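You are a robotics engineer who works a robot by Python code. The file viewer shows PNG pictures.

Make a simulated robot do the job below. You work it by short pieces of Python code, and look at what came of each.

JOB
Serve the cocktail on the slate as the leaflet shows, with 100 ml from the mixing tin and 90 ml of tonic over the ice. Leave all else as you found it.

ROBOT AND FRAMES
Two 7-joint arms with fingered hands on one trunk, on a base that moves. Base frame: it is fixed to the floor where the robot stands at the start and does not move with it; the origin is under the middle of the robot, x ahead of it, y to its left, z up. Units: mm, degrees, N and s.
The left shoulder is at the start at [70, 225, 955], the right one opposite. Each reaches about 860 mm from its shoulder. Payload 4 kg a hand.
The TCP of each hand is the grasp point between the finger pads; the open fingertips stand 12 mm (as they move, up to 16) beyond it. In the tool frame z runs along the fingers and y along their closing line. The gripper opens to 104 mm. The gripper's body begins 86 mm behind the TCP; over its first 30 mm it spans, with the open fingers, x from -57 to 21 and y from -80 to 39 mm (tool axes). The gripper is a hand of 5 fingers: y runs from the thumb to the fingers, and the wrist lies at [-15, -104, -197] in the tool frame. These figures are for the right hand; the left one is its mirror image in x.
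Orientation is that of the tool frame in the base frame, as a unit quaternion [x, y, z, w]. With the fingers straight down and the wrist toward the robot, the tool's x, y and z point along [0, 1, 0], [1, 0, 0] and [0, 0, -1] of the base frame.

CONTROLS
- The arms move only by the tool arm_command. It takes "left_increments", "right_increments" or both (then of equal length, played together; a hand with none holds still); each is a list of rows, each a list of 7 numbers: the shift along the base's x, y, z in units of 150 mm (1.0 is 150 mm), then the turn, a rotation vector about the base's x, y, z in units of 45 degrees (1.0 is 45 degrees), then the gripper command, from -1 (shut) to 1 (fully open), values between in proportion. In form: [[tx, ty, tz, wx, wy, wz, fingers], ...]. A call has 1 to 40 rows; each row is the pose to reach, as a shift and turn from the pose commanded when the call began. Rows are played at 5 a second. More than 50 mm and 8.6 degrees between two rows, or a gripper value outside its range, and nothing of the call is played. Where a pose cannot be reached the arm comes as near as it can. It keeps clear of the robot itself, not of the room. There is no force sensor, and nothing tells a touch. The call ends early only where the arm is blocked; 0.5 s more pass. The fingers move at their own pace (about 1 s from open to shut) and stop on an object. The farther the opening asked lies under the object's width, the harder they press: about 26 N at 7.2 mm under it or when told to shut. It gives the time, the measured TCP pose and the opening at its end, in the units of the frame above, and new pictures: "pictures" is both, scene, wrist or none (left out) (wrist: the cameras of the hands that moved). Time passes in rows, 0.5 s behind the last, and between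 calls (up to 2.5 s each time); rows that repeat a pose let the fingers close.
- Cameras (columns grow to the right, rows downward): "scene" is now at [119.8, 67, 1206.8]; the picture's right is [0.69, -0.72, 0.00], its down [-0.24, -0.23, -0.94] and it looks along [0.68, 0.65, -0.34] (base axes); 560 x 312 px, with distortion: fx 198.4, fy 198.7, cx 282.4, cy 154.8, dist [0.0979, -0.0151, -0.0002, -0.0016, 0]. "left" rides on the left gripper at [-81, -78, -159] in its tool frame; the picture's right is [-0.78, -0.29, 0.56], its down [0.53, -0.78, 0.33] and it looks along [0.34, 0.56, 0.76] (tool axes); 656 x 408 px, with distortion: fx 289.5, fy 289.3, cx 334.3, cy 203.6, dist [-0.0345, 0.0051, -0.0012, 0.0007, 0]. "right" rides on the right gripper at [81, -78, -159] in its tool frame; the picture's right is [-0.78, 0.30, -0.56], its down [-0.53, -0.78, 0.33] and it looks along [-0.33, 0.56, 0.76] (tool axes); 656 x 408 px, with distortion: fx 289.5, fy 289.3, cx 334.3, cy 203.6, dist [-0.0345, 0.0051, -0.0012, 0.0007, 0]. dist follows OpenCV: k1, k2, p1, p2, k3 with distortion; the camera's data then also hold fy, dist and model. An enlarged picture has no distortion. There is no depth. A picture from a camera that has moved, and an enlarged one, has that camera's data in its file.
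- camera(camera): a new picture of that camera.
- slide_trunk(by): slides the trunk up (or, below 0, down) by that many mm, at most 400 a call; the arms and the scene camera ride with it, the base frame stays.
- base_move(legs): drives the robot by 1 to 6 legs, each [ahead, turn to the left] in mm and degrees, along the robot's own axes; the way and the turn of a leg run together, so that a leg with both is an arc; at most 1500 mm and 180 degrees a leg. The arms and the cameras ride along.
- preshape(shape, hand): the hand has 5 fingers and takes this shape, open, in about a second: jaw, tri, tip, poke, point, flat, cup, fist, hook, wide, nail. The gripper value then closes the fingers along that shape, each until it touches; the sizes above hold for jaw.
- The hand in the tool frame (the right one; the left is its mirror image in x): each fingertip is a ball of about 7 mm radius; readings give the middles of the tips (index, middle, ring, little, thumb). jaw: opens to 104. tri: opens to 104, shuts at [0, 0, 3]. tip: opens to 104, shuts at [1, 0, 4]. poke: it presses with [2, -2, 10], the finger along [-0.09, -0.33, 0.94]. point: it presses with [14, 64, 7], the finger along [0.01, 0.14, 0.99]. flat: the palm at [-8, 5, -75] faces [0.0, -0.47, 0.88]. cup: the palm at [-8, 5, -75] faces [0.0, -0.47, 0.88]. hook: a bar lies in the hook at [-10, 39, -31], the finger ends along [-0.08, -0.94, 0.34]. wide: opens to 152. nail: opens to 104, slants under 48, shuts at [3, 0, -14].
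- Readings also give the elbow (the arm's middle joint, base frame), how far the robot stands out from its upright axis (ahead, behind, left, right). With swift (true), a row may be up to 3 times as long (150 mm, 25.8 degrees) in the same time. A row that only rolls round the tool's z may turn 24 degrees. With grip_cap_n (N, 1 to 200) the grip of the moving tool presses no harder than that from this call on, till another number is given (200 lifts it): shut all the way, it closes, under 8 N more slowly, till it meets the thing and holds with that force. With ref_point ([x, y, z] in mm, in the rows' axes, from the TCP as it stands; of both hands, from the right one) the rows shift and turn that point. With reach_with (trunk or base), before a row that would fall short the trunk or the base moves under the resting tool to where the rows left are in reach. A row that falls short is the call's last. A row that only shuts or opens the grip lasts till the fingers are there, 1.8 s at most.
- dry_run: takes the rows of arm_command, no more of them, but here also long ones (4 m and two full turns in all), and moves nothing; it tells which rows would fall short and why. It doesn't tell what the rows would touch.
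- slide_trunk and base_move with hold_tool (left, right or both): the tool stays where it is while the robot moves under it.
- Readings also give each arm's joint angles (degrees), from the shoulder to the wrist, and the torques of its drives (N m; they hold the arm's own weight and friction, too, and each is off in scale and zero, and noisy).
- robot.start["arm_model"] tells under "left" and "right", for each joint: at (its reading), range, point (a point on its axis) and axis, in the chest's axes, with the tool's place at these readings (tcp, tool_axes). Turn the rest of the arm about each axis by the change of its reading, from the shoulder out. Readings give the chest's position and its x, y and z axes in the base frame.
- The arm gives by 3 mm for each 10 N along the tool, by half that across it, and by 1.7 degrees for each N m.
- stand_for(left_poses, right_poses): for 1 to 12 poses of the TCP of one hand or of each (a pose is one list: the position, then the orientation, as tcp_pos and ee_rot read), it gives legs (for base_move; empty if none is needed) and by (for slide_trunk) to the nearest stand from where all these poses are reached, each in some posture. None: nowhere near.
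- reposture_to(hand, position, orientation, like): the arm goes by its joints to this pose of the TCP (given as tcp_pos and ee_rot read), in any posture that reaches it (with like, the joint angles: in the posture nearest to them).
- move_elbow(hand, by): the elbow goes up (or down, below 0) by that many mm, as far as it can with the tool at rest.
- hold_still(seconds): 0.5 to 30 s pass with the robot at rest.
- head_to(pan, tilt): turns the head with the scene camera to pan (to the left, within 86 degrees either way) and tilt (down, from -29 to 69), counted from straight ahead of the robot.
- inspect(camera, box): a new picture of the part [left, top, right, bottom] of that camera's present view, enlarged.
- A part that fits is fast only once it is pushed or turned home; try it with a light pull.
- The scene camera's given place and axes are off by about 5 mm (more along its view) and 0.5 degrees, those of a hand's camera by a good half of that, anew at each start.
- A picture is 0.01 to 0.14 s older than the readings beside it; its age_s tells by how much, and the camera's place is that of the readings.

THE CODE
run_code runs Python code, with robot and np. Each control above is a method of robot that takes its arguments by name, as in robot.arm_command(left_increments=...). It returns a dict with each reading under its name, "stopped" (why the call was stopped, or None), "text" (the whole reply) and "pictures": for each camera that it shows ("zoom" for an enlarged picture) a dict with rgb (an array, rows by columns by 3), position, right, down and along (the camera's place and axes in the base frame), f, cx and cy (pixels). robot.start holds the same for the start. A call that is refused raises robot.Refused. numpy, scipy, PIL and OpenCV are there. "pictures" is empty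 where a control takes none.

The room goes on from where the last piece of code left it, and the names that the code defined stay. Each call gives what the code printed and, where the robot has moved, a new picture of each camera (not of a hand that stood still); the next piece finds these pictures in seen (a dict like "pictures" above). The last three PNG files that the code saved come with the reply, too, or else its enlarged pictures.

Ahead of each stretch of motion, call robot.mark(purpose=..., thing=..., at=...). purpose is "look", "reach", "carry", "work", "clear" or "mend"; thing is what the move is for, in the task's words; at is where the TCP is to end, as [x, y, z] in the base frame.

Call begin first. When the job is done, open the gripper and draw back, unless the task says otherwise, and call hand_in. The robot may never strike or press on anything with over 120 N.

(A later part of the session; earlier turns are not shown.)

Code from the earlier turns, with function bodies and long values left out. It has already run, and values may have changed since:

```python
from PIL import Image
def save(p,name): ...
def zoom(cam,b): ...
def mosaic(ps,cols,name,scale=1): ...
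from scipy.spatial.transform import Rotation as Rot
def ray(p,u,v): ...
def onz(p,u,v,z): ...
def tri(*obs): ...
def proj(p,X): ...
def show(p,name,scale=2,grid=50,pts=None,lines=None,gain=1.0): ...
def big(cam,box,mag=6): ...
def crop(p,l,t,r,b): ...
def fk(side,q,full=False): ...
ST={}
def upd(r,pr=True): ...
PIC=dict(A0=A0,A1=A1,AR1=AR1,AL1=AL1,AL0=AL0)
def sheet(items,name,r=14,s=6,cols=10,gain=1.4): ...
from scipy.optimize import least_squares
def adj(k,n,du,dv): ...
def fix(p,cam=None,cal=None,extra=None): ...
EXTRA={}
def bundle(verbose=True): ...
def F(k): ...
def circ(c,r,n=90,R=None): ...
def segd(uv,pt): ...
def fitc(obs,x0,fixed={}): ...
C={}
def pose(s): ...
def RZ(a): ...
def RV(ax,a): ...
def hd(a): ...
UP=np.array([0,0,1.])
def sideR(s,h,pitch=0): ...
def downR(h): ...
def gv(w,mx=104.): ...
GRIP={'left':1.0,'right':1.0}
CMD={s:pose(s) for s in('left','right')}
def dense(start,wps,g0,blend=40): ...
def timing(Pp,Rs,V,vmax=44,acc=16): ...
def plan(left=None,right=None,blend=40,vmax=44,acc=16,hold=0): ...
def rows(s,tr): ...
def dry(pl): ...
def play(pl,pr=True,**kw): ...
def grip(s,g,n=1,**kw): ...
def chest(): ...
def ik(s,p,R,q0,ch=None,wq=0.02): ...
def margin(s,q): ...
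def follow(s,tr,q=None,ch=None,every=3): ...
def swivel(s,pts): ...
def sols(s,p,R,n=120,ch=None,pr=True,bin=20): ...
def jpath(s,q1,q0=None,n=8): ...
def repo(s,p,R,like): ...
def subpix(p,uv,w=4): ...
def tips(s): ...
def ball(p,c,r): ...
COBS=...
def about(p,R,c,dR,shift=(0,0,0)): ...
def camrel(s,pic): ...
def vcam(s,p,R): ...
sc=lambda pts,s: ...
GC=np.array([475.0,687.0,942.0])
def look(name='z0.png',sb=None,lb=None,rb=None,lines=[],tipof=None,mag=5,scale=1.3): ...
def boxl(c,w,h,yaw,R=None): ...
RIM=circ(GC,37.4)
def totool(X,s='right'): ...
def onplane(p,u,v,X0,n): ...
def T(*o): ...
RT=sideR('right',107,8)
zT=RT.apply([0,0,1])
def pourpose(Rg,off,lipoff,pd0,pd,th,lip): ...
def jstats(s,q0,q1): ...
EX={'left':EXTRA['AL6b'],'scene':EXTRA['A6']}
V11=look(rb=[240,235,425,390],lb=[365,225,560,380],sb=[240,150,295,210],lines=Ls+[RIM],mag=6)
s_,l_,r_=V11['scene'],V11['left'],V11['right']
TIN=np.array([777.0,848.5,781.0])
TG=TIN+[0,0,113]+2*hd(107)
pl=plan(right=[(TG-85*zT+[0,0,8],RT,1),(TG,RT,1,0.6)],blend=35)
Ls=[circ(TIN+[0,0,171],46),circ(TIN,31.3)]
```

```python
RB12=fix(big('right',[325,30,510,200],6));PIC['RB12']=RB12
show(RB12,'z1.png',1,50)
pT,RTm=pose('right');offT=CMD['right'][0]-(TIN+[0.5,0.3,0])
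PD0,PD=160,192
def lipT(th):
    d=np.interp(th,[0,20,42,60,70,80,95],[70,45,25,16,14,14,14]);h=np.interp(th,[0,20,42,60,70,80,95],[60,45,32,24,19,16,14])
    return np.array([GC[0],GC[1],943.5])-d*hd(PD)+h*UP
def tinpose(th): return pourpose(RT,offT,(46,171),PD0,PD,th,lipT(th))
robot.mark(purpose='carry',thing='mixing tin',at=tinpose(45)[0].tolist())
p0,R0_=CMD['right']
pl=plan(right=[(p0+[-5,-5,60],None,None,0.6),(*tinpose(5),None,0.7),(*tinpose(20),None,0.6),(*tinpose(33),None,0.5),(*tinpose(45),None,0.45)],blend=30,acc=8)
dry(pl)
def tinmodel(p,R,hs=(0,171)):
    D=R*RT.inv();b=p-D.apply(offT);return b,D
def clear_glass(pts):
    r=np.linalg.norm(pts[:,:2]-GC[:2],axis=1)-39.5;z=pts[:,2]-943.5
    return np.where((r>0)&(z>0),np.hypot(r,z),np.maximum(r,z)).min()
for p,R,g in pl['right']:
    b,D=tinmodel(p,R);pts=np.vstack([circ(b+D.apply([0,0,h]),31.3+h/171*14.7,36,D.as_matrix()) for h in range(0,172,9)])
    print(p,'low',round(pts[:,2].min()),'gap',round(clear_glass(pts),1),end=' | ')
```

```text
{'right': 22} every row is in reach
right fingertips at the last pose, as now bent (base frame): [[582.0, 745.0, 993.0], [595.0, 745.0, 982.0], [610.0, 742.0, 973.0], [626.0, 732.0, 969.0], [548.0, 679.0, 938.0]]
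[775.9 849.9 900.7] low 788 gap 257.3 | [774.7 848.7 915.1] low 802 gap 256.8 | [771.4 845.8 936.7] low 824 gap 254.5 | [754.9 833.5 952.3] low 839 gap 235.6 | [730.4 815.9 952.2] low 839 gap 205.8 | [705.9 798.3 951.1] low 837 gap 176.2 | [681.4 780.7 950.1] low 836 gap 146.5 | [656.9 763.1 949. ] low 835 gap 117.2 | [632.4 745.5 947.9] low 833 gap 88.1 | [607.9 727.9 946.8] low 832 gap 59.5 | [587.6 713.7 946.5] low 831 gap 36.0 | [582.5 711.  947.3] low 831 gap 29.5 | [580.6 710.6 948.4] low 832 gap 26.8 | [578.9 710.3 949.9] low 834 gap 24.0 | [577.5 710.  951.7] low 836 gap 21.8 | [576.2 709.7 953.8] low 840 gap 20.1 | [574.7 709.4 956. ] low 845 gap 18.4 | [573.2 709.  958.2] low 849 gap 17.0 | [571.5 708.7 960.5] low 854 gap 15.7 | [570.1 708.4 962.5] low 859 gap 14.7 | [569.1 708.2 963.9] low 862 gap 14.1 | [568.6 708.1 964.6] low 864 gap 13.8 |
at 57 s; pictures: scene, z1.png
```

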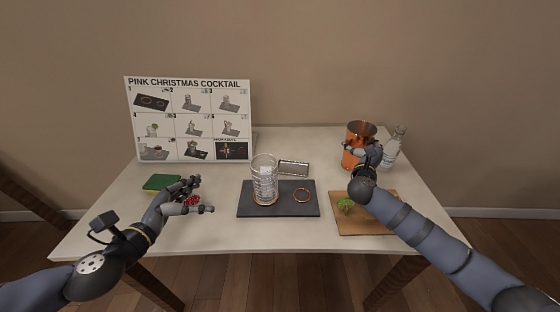

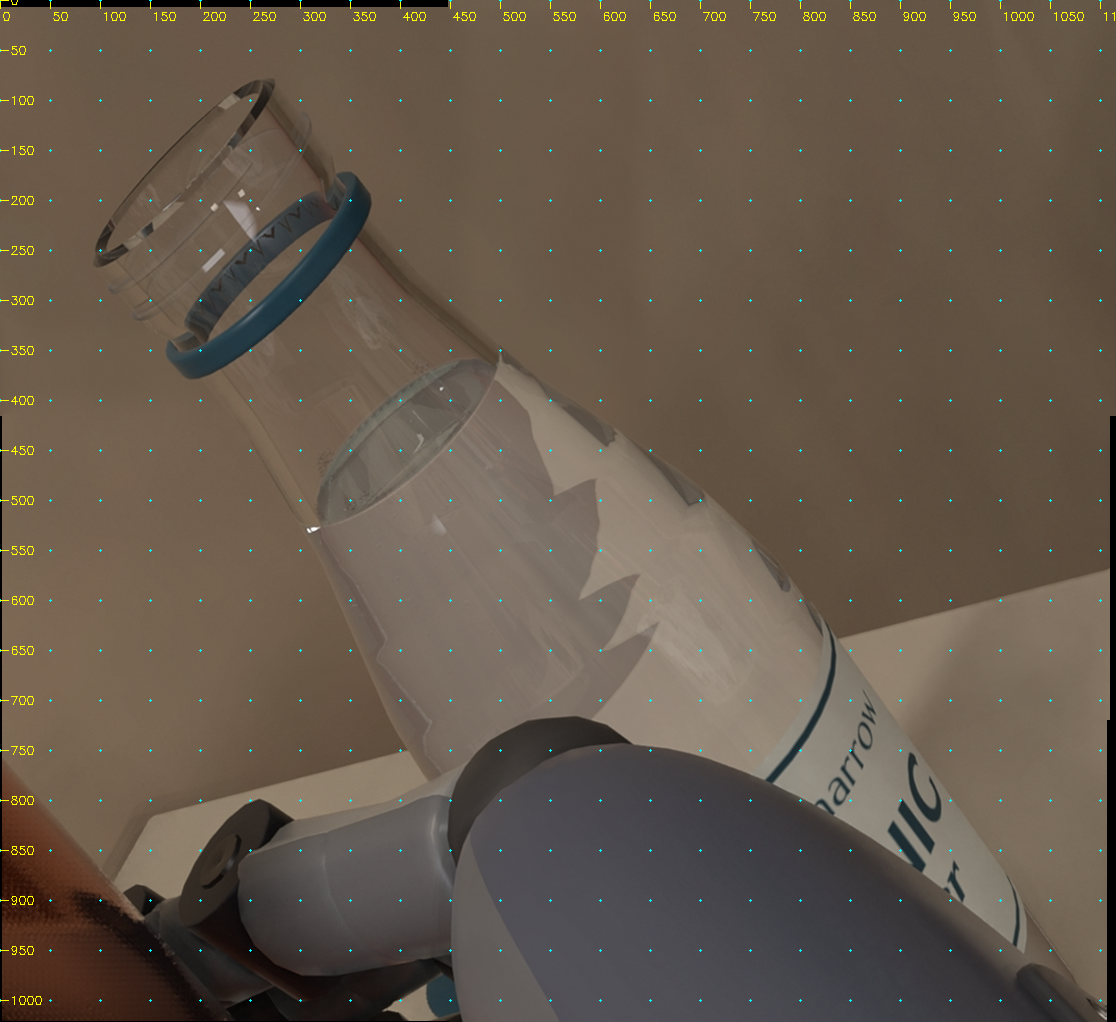

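```python
play(pl);print(ST['right_fingertips'])
def tinlines():
    b,D=tinmodel(*pose('right'));return [circ(b+D.apply([0,0,h]),31.3+h/171*14.7,60,D.as_matrix()) for h in(0,171)]
V13=look(rb=[170,130,480,400],sb=[245,110,335,210],lb=[440,200,656,408],lines=tinlines()+[RIM],mag=4)
```

```text
right t 62.2 tcp [568.2 707.9 963.7] err [-0.4 -0.2 -0.9] rot err [-0.1  0.1 -0.2] w 74.3 q [42.3, 31.8, -63.7, 129.4, -24.6, -78.8, 107.6] el [920.4, 444.1, 894.7]
[[5.8, 48.3, 3.4], [-11.2, 46.2, 3.5], [-27.6, 45.2, -0.2], [-43.3, 45.4, -13.5], [-0.5, -42.7, 2.6]]
scene shown x 1.5
left shown x 1.0
right shown x 0.75
at 62 s; pictures: scene, right, z0.png, z1.png, z2.png
```

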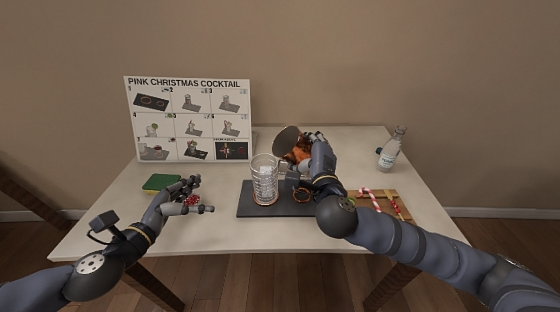

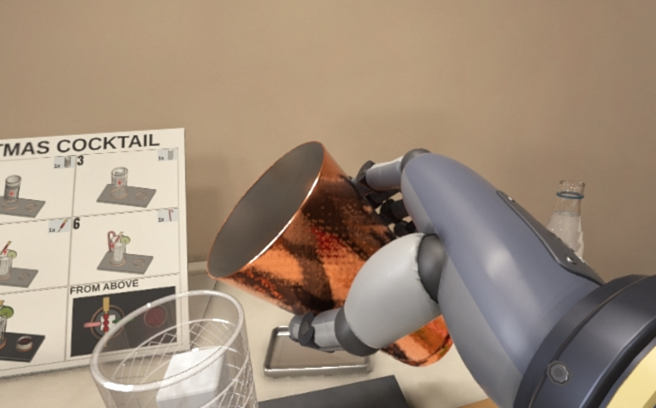

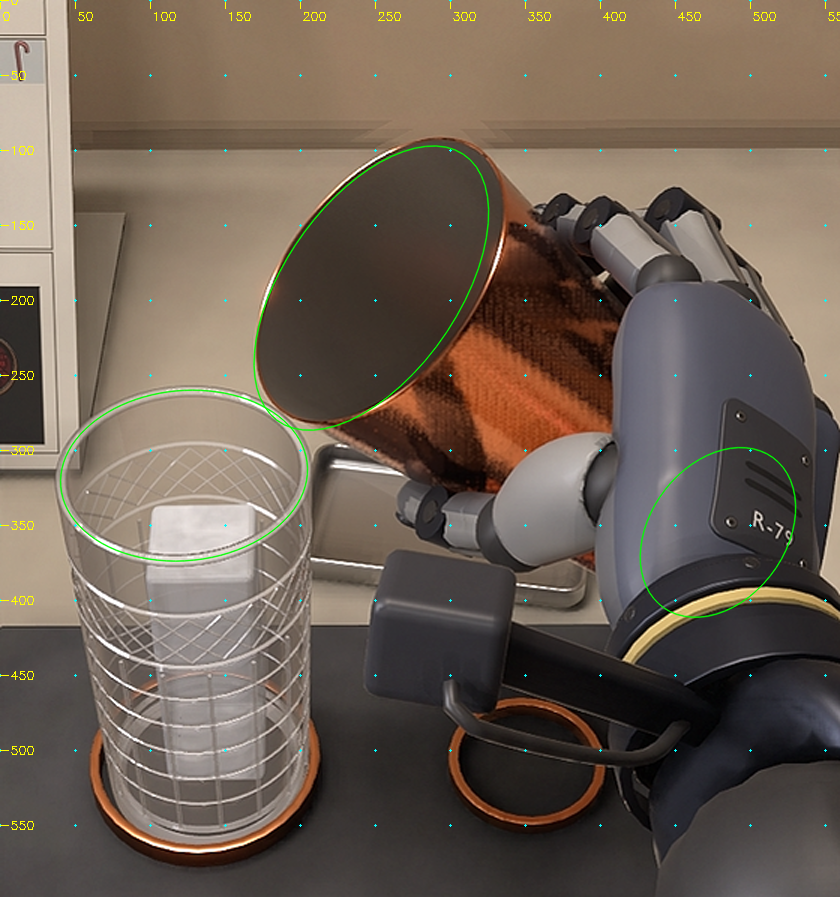

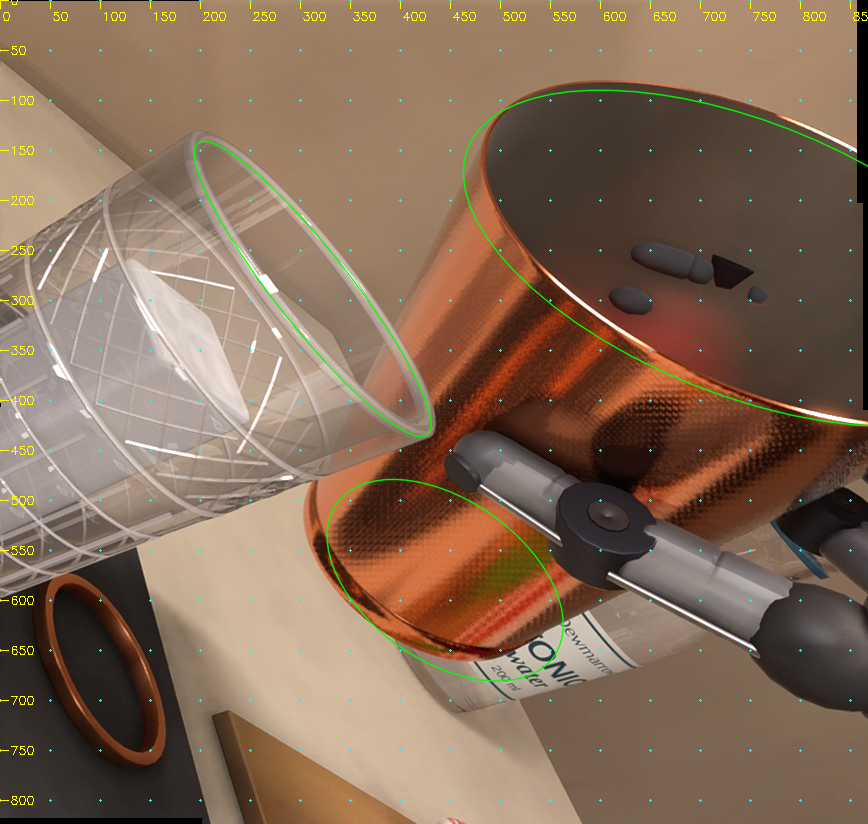

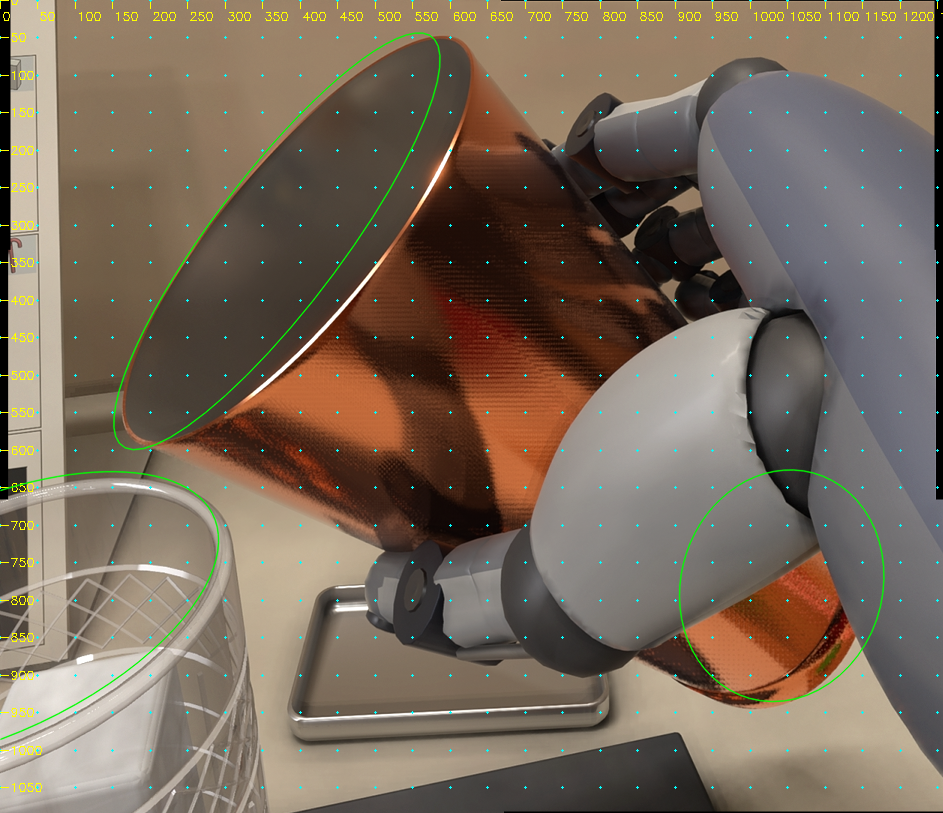

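```python
def frame(ax):
    ax=np.array(ax,float)/np.linalg.norm(ax);a=np.cross([0,1,0],ax);a/=np.linalg.norm(a);return np.stack([a,np.cross(ax,a),ax],1)
def fitbody(obs,b0,ax0,dims,free=()):
    """obs: list of (pic, circle name, pts); dims: name->(h,r)"""
    M0=frame(ax0)
    def un(x):
        d={k:list(v) for k,v in dims.items()}
        for i,(k,j) in enumerate(free): d[k][j]+=x[5+i]
        return np.array(b0)+x[:3],frame(M0@np.array([x[3]/100,x[4]/100,1])),d
    def res(x):
        b,M,d=un(x);o=[]
        for p,k,pts in obs:
            uv=proj(p,circ(b+M[:,2]*d[k][0],d[k][1],180,M));w=np.linalg.norm(b+M[:,2]*d[k][0]-p['position'])/p['f']
            o+=[segd(uv,np.array(t,float))*w for t in pts]
        return np.array(o+list(x*2e-3))
    s=least_squares(res,np.zeros(5+len(free)),loss='soft_l1',f_scale=0.7);b,M,d=un(s.x);print('rms mm',round(float(np.sqrt(np.mean(s.fun**2))),2),d)
    return b,M[:,2]
s_,l_,r_=V13['scene'],V13['left'],V13['right']
b,D=tinmodel(*pose('right'))
obs=[(s_,'top',sc([(257,370),(300,426),(380,405),(470,315),(503,230),(490,165),(440,139),(375,163),(300,235)],1.5)),(l_,'top',[(482,165),(505,107),(600,81),(790,117),(540,268),(650,347),(820,415)]),(r_,'top',sc([(123,405),(145,443),(250,397),(380,262),(455,140),(470,70),(440,37),(340,95),(200,250)],0.75)),
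(l_,'bot',[(305,515),(330,580),(400,637),(470,661)]),(r_,'bot',sc([(760,708),(830,668),(700,692)],0.75))]
b1,ax1=fitbody(obs,b,D.apply(UP),dict(top=(171,46),bot=(2,31.3)),free=[('top',0),('top',1),('bot',1)])
print(b,D.apply(UP)*100,b1,ax1*100,np.degrees(np.arccos(ax1[2])),np.degrees(np.arctan2(ax1[1],ax1[0])),np.degrees(np.arccos(ax1@D.apply(UP))))
```

```text
rms mm 1.53 {'top': [np.float64(168.16814510715884), np.float64(46.15083891749007)], 'bot': [2, np.float64(32.15032598183781)]}
[647.6 723.2 884.8] [-69.1 -14.4  70.8] [641.5 727.  882.2] [-64.7 -16.   74.6] 41.79742454174224 -166.14796712250717 3.4426043890634674
at 62 s; pictures: none, as the robot has not moved
```

```python
def setbody(b,ax):
    p,R=pose('right');return dict(b=R.inv().apply(np.array(b)-p),ax=R.inv().apply(ax))
def body(B,p=None,R=None):
    if p is None: p,R=pose('right')
    return p+R.apply(B['b']),R.apply(B['ax'])
TB=setbody(b1,ax1)
def vol(prof,th,zrel):
    """ml below the plane zrel (mm above the base centre) for axis tilt th; prof = (h,r) inner"""
    h=np.linspace(prof[0][0],prof[-1][0],600);r=np.interp(h,*np.array(prof).T);t=np.radians(max(th,0.01))
    x=np.clip((zrel-h*np.cos(t))/np.sin(t)/r,-1,1);A=r*r*(np.pi-np.arccos(x)+x*np.sqrt(1-x*x));return float(np.trapezoid(A,h)/1000)
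def keep(prof,th): h,r=prof[-1];t=np.radians(th);return vol(prof,th,h*np.cos(t)-r*np.sin(t))
TP=[(2.5,30.6),(169.5,45.3)]
print({th:round(keep(TP,th)) for th in range(45,95,3)})
M=frame(ax1)
for nm,p in V13.items():
    o=p['position'];lo=1e9
    for h in np.arange(5,169,2.):
        pts=circ(b1+ax1*h,np.interp(h,*np.array(TP).T),72,M);t=((b1+ax1*169.5-pts)@ax1)/((o-pts)@ax1);X=pts+t[:,None]*(o-pts)
        vis=(t>0)&(np.linalg.norm(X-b1-ax1*169.5,axis=1)<45)
        if vis.any(): lo=min(lo,pts[vis,2].min())
    print(nm,lo,vol(TP,41.8,lo-b1[2]))
GP=lambda z:np.interp(z,[806,942],[31.8,36.0])
def gvol(z,ice=True,z0=806):
    zz=np.linspace(z0,z,100);return float(np.trapezoid(np.pi*GP(zz)**2-(1020 if ice else 0),zz)/1000)
print({z:(round(gvol(z)),round(gvol(z,False))) for z in range(810,900,6)})
```

```text
{45: 508, 48: 483, 51: 456, 54: 427, 57: 394, 60: 357, 63: 314, 66: 265, 69: 212, 72: 159, 75: 110, 78: 66, 81: 29, 84: 4, 87: 0, 90: 0, 93: 0}
scene 944.5559132710798 304.6379843783769
left 970.2890698922814 473.43781457646116
right 966.8821190049194 449.57535309502214
{810: (9, 13), 816: (22, 32), 822: (35, 52), 828: (49, 71), 834: (63, 91), 840: (77, 112), 846: (91, 132), 852: (106, 153), 858: (121, 174), 864: (136, 195), 870: (151, 216), 876: (166, 238), 882: (182, 260), 888: (198, 282), 894: (214, 304)}
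at 62 s; pictures: none, as the robot has not moved
```

```python
def lipof(b,ax,h,r):
    d=-UP+ax*ax[2];d/=np.linalg.norm(d);return b+ax*h+r*d
def tiltpose(B,th,lip,h,r,pd=None):
    """commanded pose that gives the held body tilt th and its lip at lip (from the present commanded/measured offset)"""
    pc,Rc=CMD['right'];b,ax=body(B,pc,Rc);a=np.sin(np.radians(th))*hd(PD if pd is None else pd)+np.cos(np.radians(th))*UP
    v=np.cross(ax,a);D=Rot.from_rotvec(v/max(np.linalg.norm(v),1e-9)*np.arctan2(np.linalg.norm(v),ax@a))
    return np.array(lip)+D.apply(pc-lipof(b,ax,h,r)),D*Rc
def setbodyC(b,ax):
    p,R=CMD['right'];return dict(b=R.inv().apply(np.array(b)-p),ax=R.inv().apply(ax))
TB=setbodyC(b1+ax1*0,ax1);TH,TR=169,46.1
PD=193
def tilt_to(B,ths,lipf,h,r,dps,hold=0,**kw):
    b,ax=body(B,*CMD['right']);t0=np.degrees(np.arccos(ax[2]));l0=lipof(b,ax,h,r)-lipf(t0)
    seq=[];t=t0
    for t1,d in zip(ths,dps):
        n=max(1,int(np.ceil(abs(t1-t)/d*5)));seq+=list(np.linspace(t,t1,n+1)[1:]);t=t1
    tr=[(*tiltpose(B,t,lipf(t)+l0*max(0,1-(i+1)/min(len(seq),4)),h,r),GRIP['right']) for i,t in enumerate(seq)]
    return {'right':tr+[tr[-1]]*hold}
robot.mark(purpose='work',thing='mixing tin',at=tiltpose(TB,75,lipT(75),TH,TR)[0].tolist())
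pl=tilt_to(TB,[56,62],lipT,TH,TR,[18,10]);dry(pl);play(pl)
def tinlines():
    b,ax=body(TB,*CMD['right']);M=frame(ax);return [circ(b+ax*TH,TR,60,M),circ(b+ax*2,32,60,M)]
V14=look(rb=[170,130,480,400],sb=[245,110,335,210],lb=[440,200,656,408],lines=tinlines()+[RIM],mag=4)
```

```text
{'right': 7} every row is in reach
right fingertips at the last pose, as now bent (base frame): [[564.0, 740.0, 1014.0], [579.0, 740.0, 1007.0], [596.0, 738.0, 1002.0], [614.0, 729.0, 1005.0], [550.0, 680.0, 946.0]]
right t 64.2 tcp [559.7 705.6 979. ] err [-0.5 -0.5 -0.1] rot err [-0.3 -0.2 -0.1] w 74.0 q [49.8, 28.6, -69.2, 129.2, -24.5, -86.3, 89.4] el [898.2, 477.8, 915.4]
scene shown x 1.5
left shown x 1.0
right shown x 0.75
at 64 s; pictures: scene, right, z0.png, z1.png, z2.png
```

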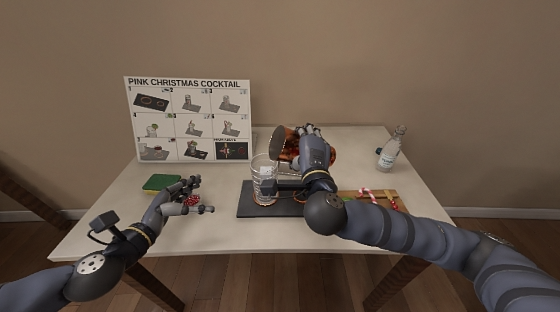

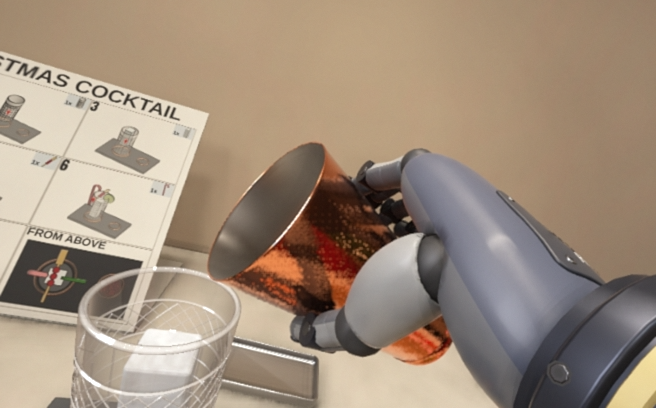

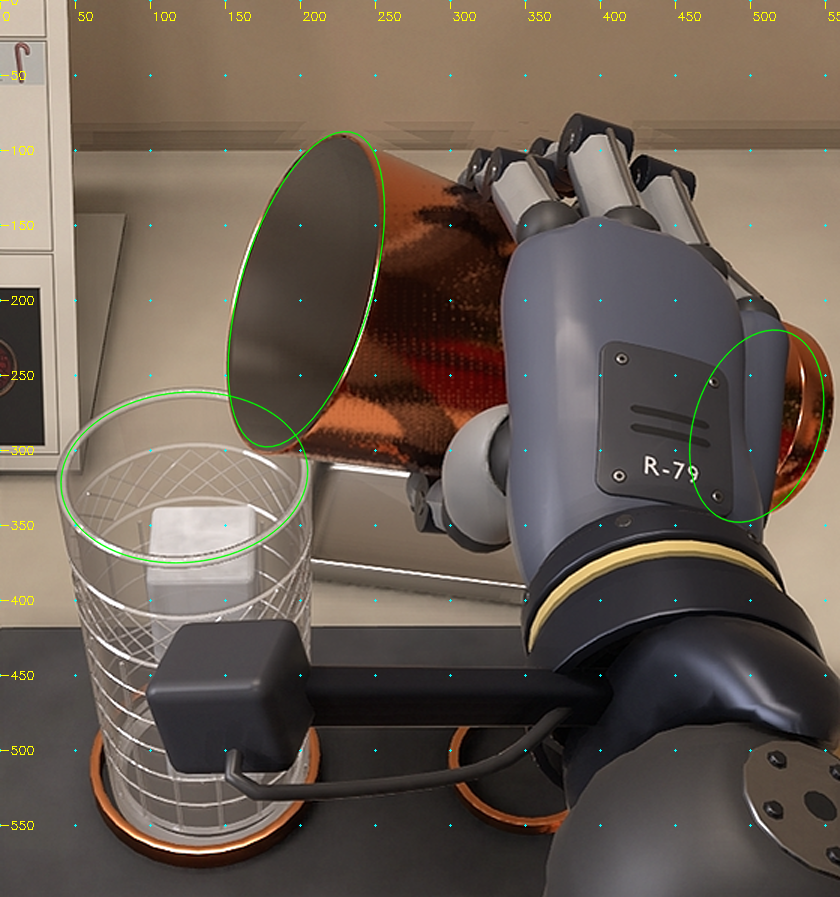

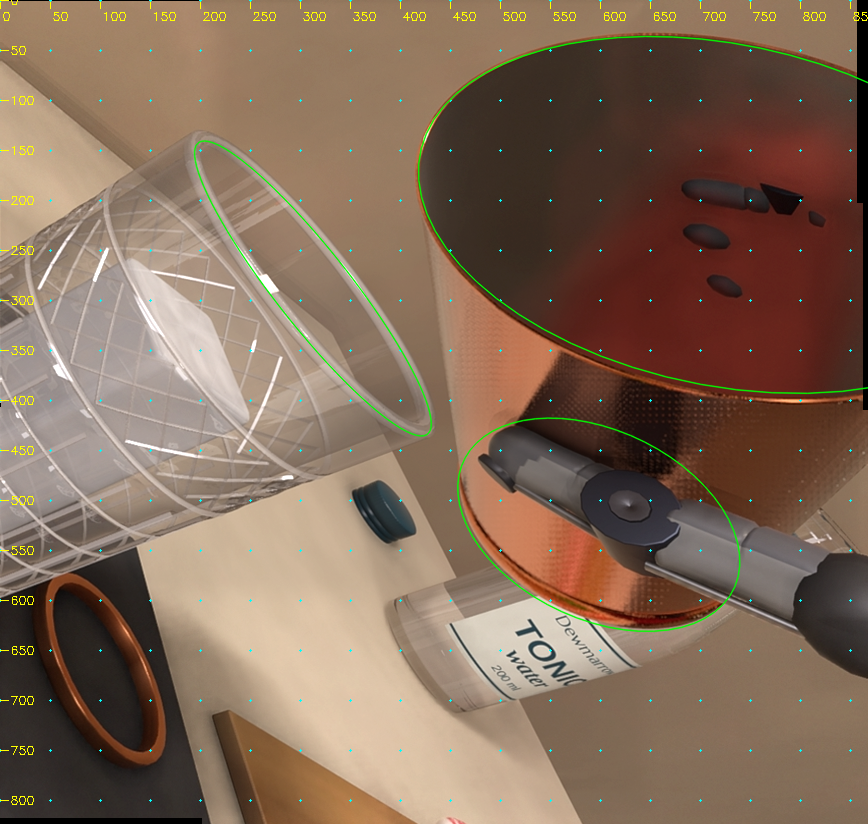

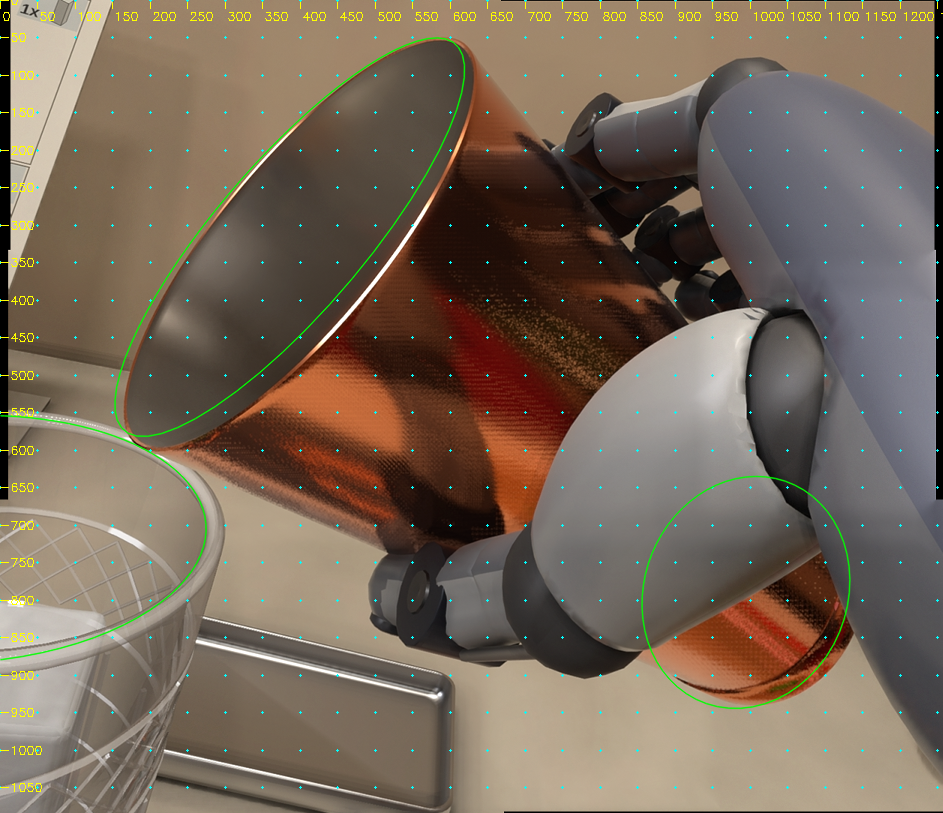

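```python
def bound(V):
    b1,ax1=body(TB,*CMD['right']);M=frame(ax1);th=np.degrees(np.arccos(ax1[2]))
    for nm,p in V.items():
        o=p['position'];lo=1e9
        for h in np.arange(5,169,1.):
            pts=circ(b1+ax1*h,np.interp(h,*np.array(TP).T),144,M);t=((b1+ax1*169.5-pts)@ax1)/((o-pts)@ax1);X=pts+t[:,None]*(o-pts)
            vis=(t>0)&(np.linalg.norm(X-b1-ax1*169.5,axis=1)<45)
            if vis.any(): lo=min(lo,pts[vis,2].min())
        print(nm,round(lo,1),'lip',lipof(b1,ax1,169.5,45.3),round(vol(TP,th,lo-b1[2])),'tilt',round(th,1))
bound(V14)
```

```text
scene 956.2 lip [490.  690.9 967.4] 223 tilt 62.0
left 956.1 lip [490.  690.9 967.4] 222 tilt 62.0
right 961.7 lip [490.  690.9 967.4] 273 tilt 62.0
at 64 s; pictures: none, as the robot has not moved
```

```python
pl=tilt_to(TB,[67,71],lipT,TH,TR,[10,5],hold=1);play(pl)
def lookpour(lines=True,lb=[365,200,656,400]):
    p=fix(big('left',lb,5),extra=EX['left']);show(p,'z0.png',1,100,lines=None,gain=1.3)
    s=fix(big('scene',[245,125,300,210]),extra=EX['scene']);r=fix(big('right',[50,220,280,408],3))
    a=show(s,None,1.3,50,gain=1.3)[:,60:600];b=show(r,None,1,50);h=max(a.shape[0],b.shape[0])
    Image.fromarray(np.hstack([np.pad(x,((0,h-x.shape[0]),(0,0),(0,0))) for x in(a,b)])).save('z1.png')
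    return dict(left=p,scene=s,right=r)
V15=lookpour();bound(V15)
```

```text
right t 66.1 tcp [555.8 706.  986. ] err [-0.1  1.3  0.1] rot err [-0.  -0.1 -0.1] w 73.6 q [53.6, 27.4, -72.2, 128.8, -24.9, -88.9, 82.1] el [894.6, 490.7, 930.3]
left 952.7 lip [488.4 690.1 963.1] 87 tilt 71.0
scene 958.2 lip [488.4 690.1 963.1] 130 tilt 71.0
right 959.8 lip [488.4 690.1 963.1] 144 tilt 71.0
at 67 s; pictures: scene, right, z0.png, z1.png
```

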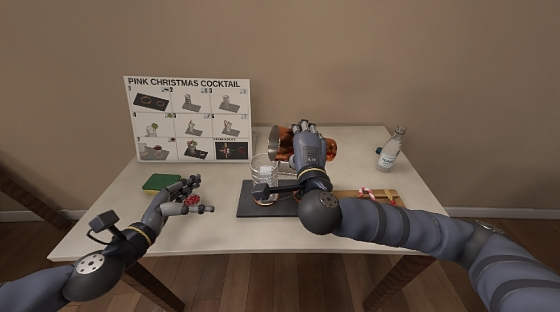

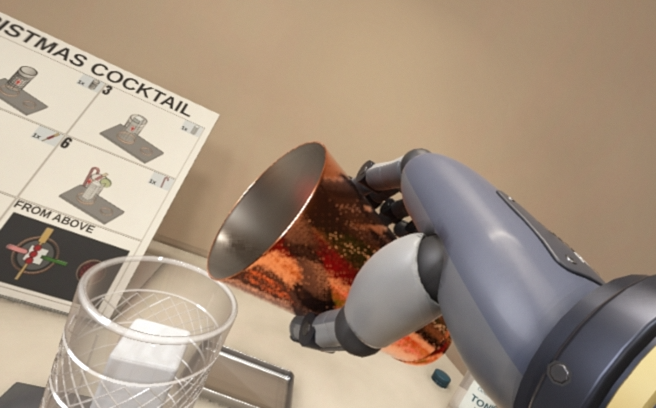

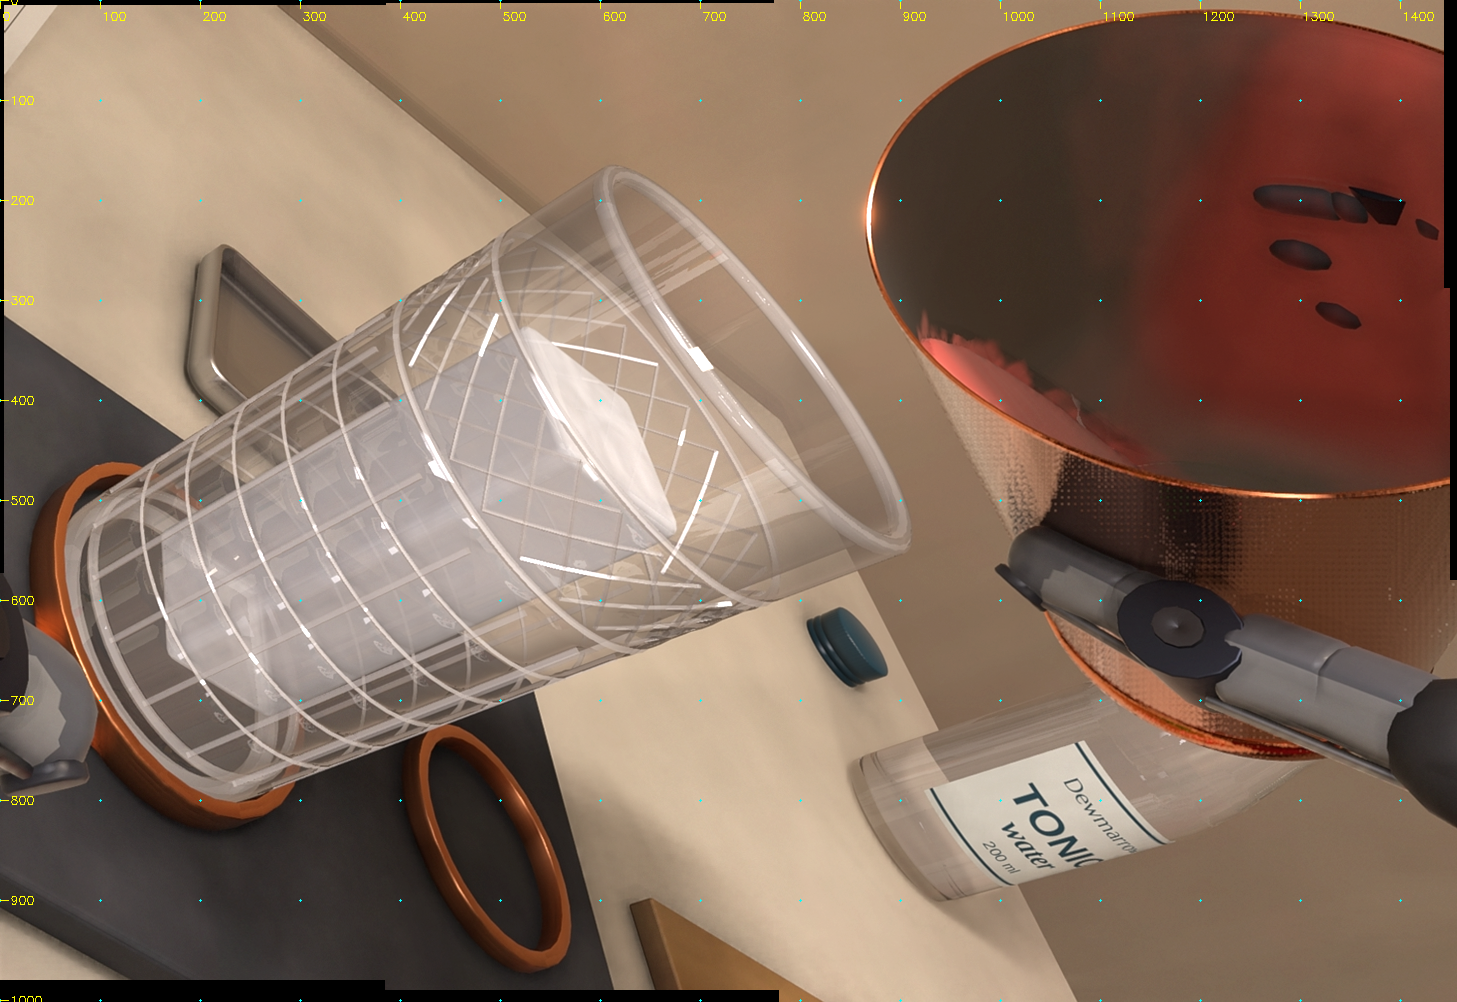

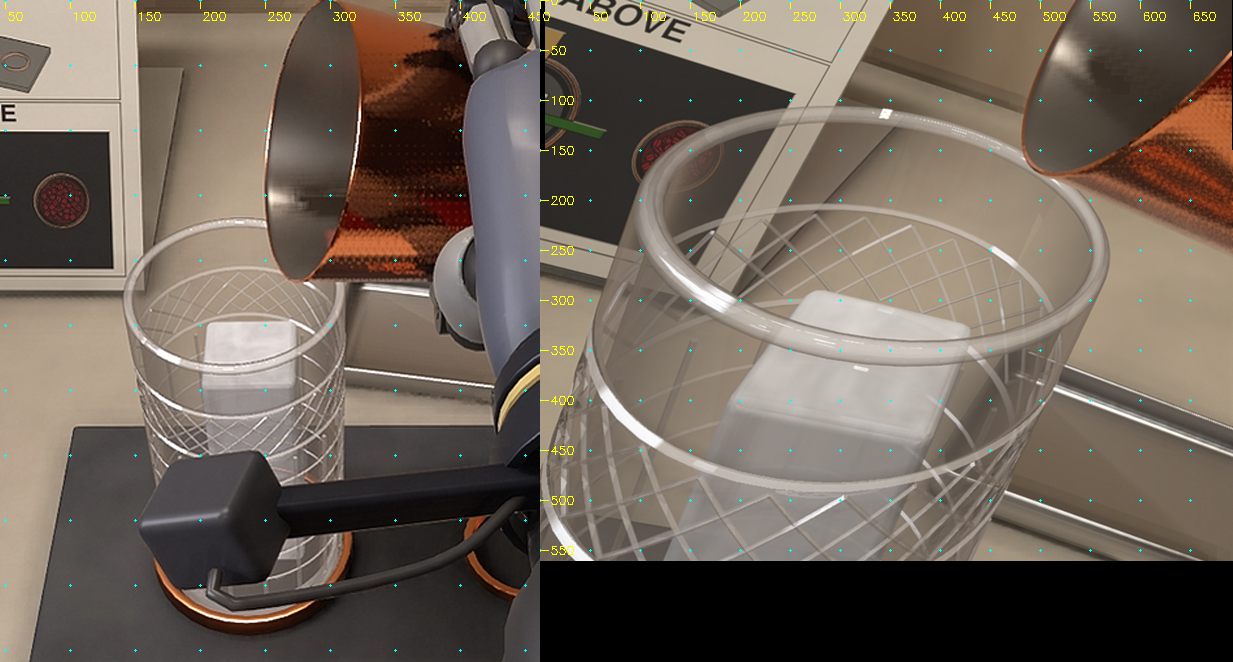

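```python
def hitcone(p,u,v,b,ax,prof):
    o,d=ray(p,u,v);t=np.arange(50,900,0.1);X=o+t[:,None]*d-b;h=X@ax;r=np.linalg.norm(X-h[:,None]*ax,axis=1)
    ins=(h>prof[0][0])&(h<prof[-1][0])&(r<np.interp(h,*np.array(prof).T));i=np.where(ins)[0]
    return o+t[i[-1]]*d if len(i) else None
l_=V15['left'];b,ax=body(TB,*CMD['right'])
q=crop(l_,840,150,1240,520);show(q,'z0.png',3,50,gain=1.4,lines=tinlines())
for uv in [(935,339),(960,345),(1000,364),(1050,398),(1090,428),(1120,453)]:
    X=hitcone(l_,*uv,b,ax,TP);print(X, None if X is None else round(vol(TP,71,X[2]-b[2])))
print(lipof(b,ax,169.5,45.3),keep(TP,71))
```

```text
[534.3 724.4 957.5] 123
[548.5 732.9 958.3] 130
[569.  741.7 959.3] 139
[594.4 749.4 959.8] 144
[614.  753.6 960.1] 147
[628.9 755.9 960.1] 147
[488.4 690.1 963.1] 176.70641681242316
at 67 s; pictures: z0.png
```

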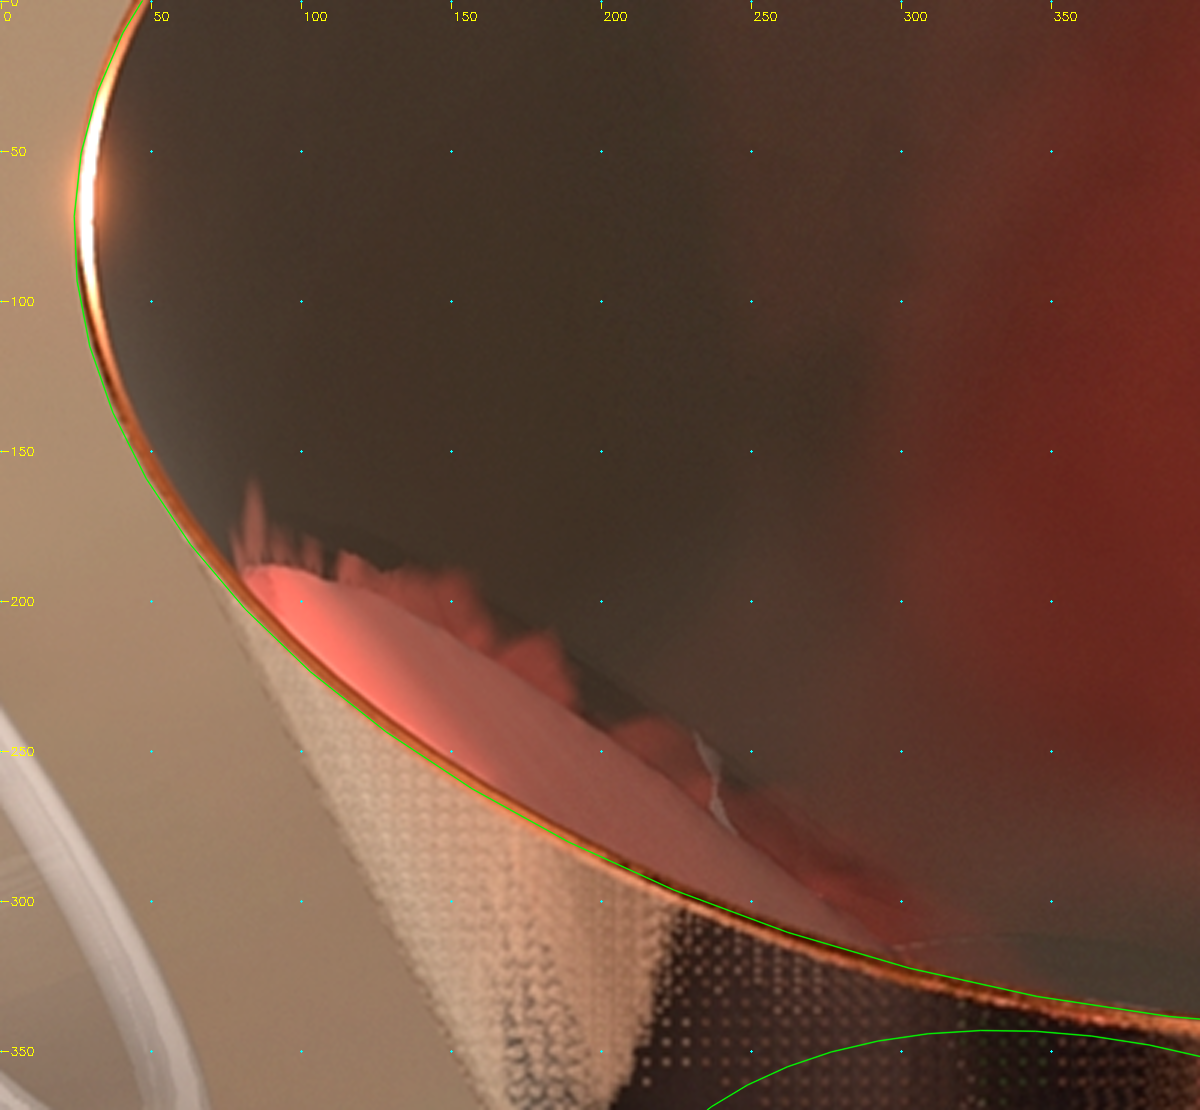

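```python
pl=tilt_to(TB,[73,76],lipT,TH,TR,[5,2.5]);r=play(pl,pictures='both')
W1=r['pictures']
lw=robot.camera(camera='left')['pictures']['left']
r=upd(robot.hold_still(seconds=2),False)
V16=lookpour()
mosaic([W1['right'],lw],2,'z2.png')
```

```text
right t 68.5 tcp [554.3 705.2 989.3] err [ 0.6  1.  -1. ] rot err [ 0.  -0.1 -0.1] w 72.2 q [55.2, 26.7, -73.3, 128.6, -24.9, -90.0, 77.9] el [891.2, 496.9, 939.3]
at 71 s; pictures: scene, right, z0.png, z1.png, z2.png
```

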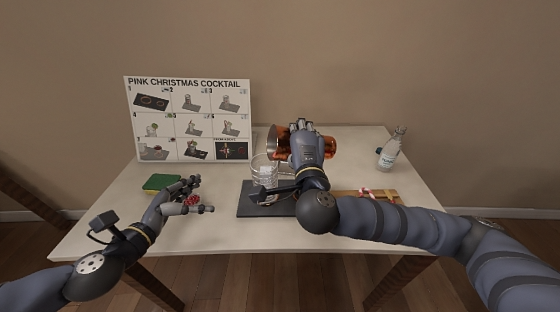

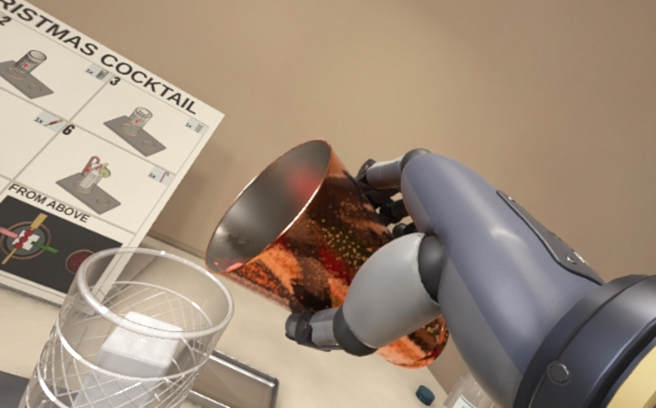

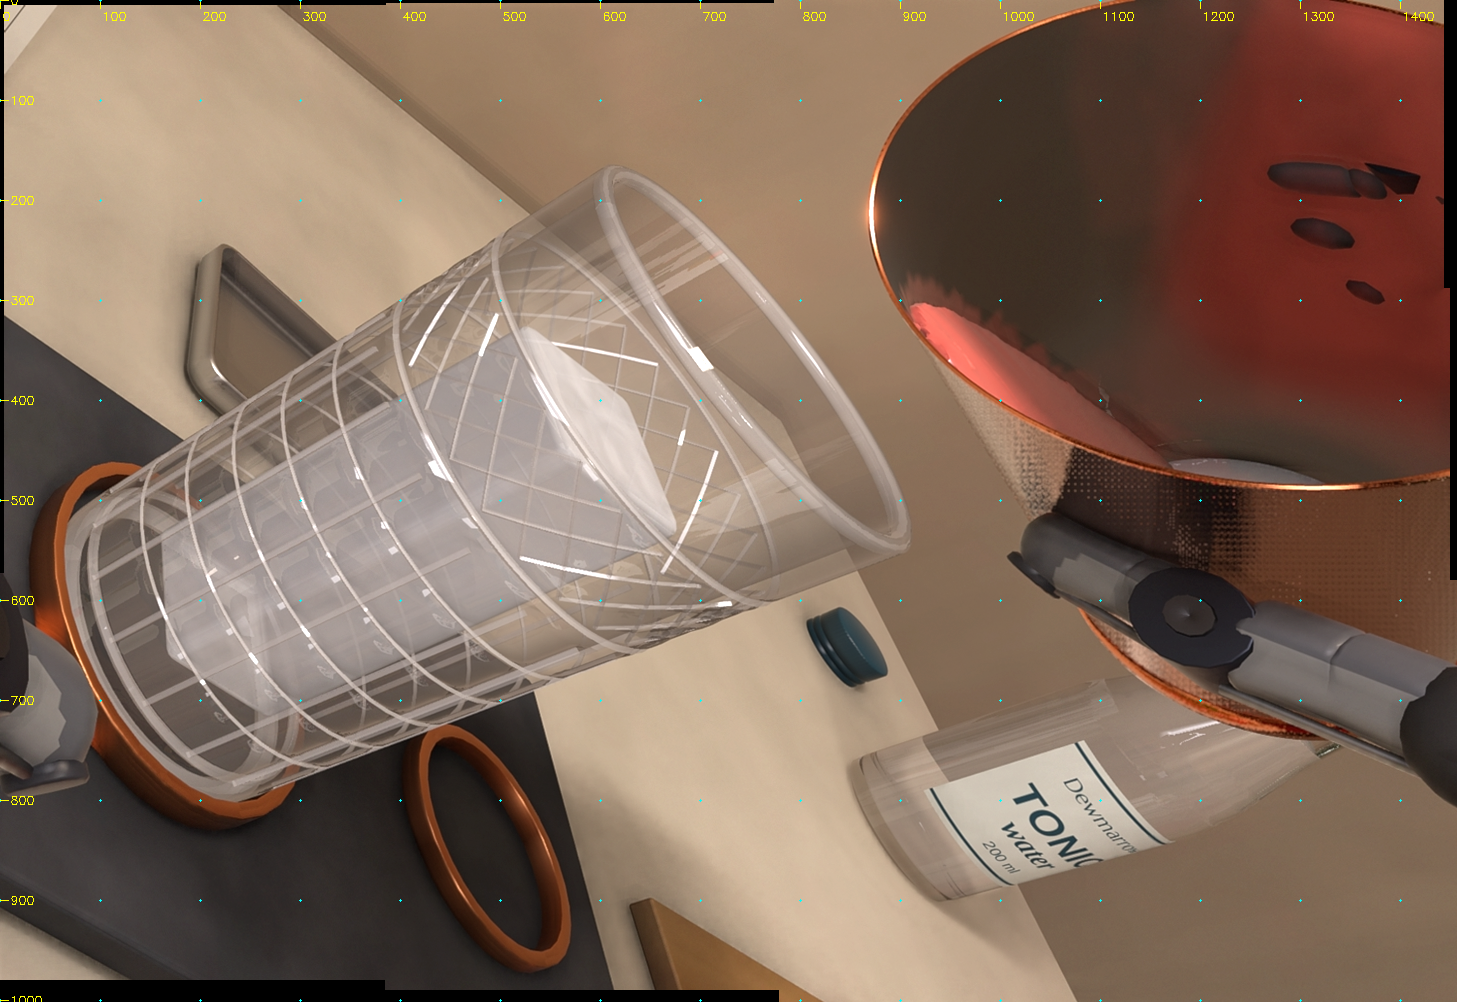

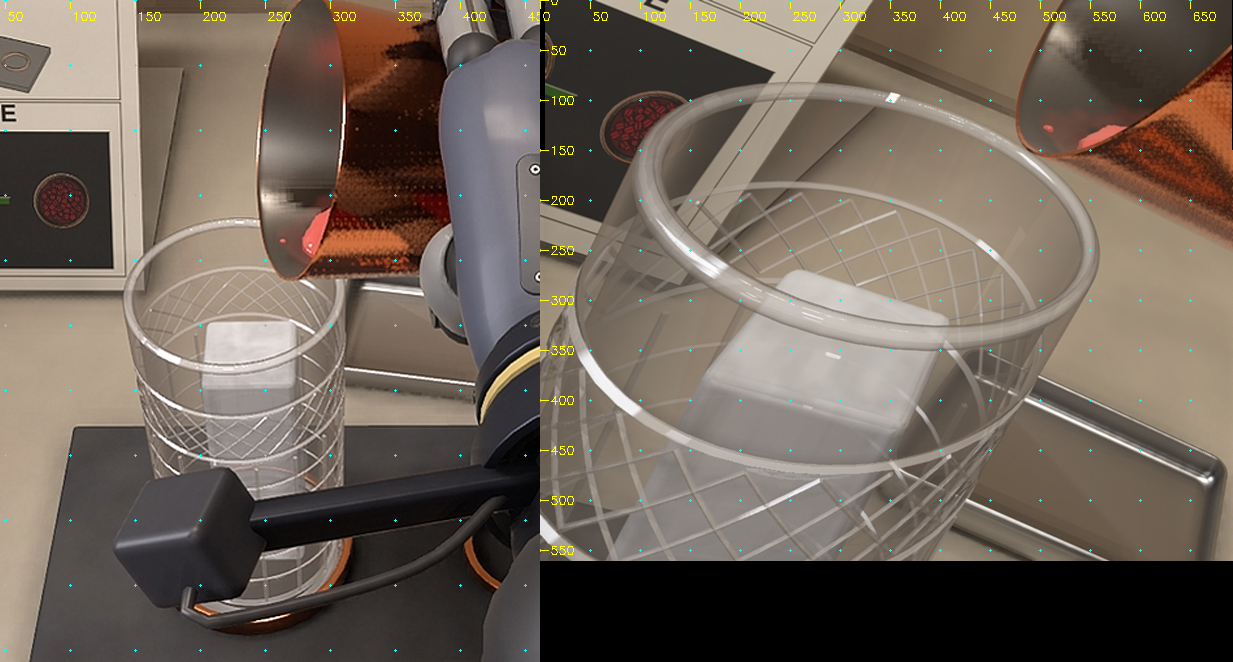

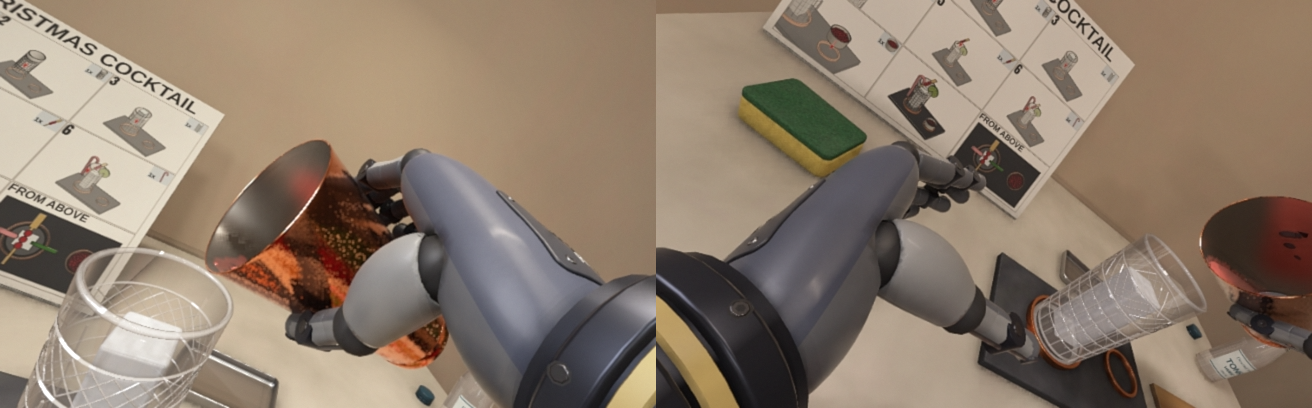

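```python
print(ST['right_fingertips'],ST['right_gripper_width'])
V17=look(rb=[170,130,480,400],sb=[255,110,345,175],lb=[520,180,656,370],lines=tinlines(),mag=4)
```

```text
[[5.8, 48.3, 3.4], [-11.2, 46.2, 3.5], [-27.4, 43.5, 0.3], [-42.7, 42.8, -11.9], [4.0, -43.1, 3.0]] 72.2
scene shown x 2.0
left shown x 1.0
right shown x 0.75
at 71 s; pictures: z0.png, z1.png, z2.png
```

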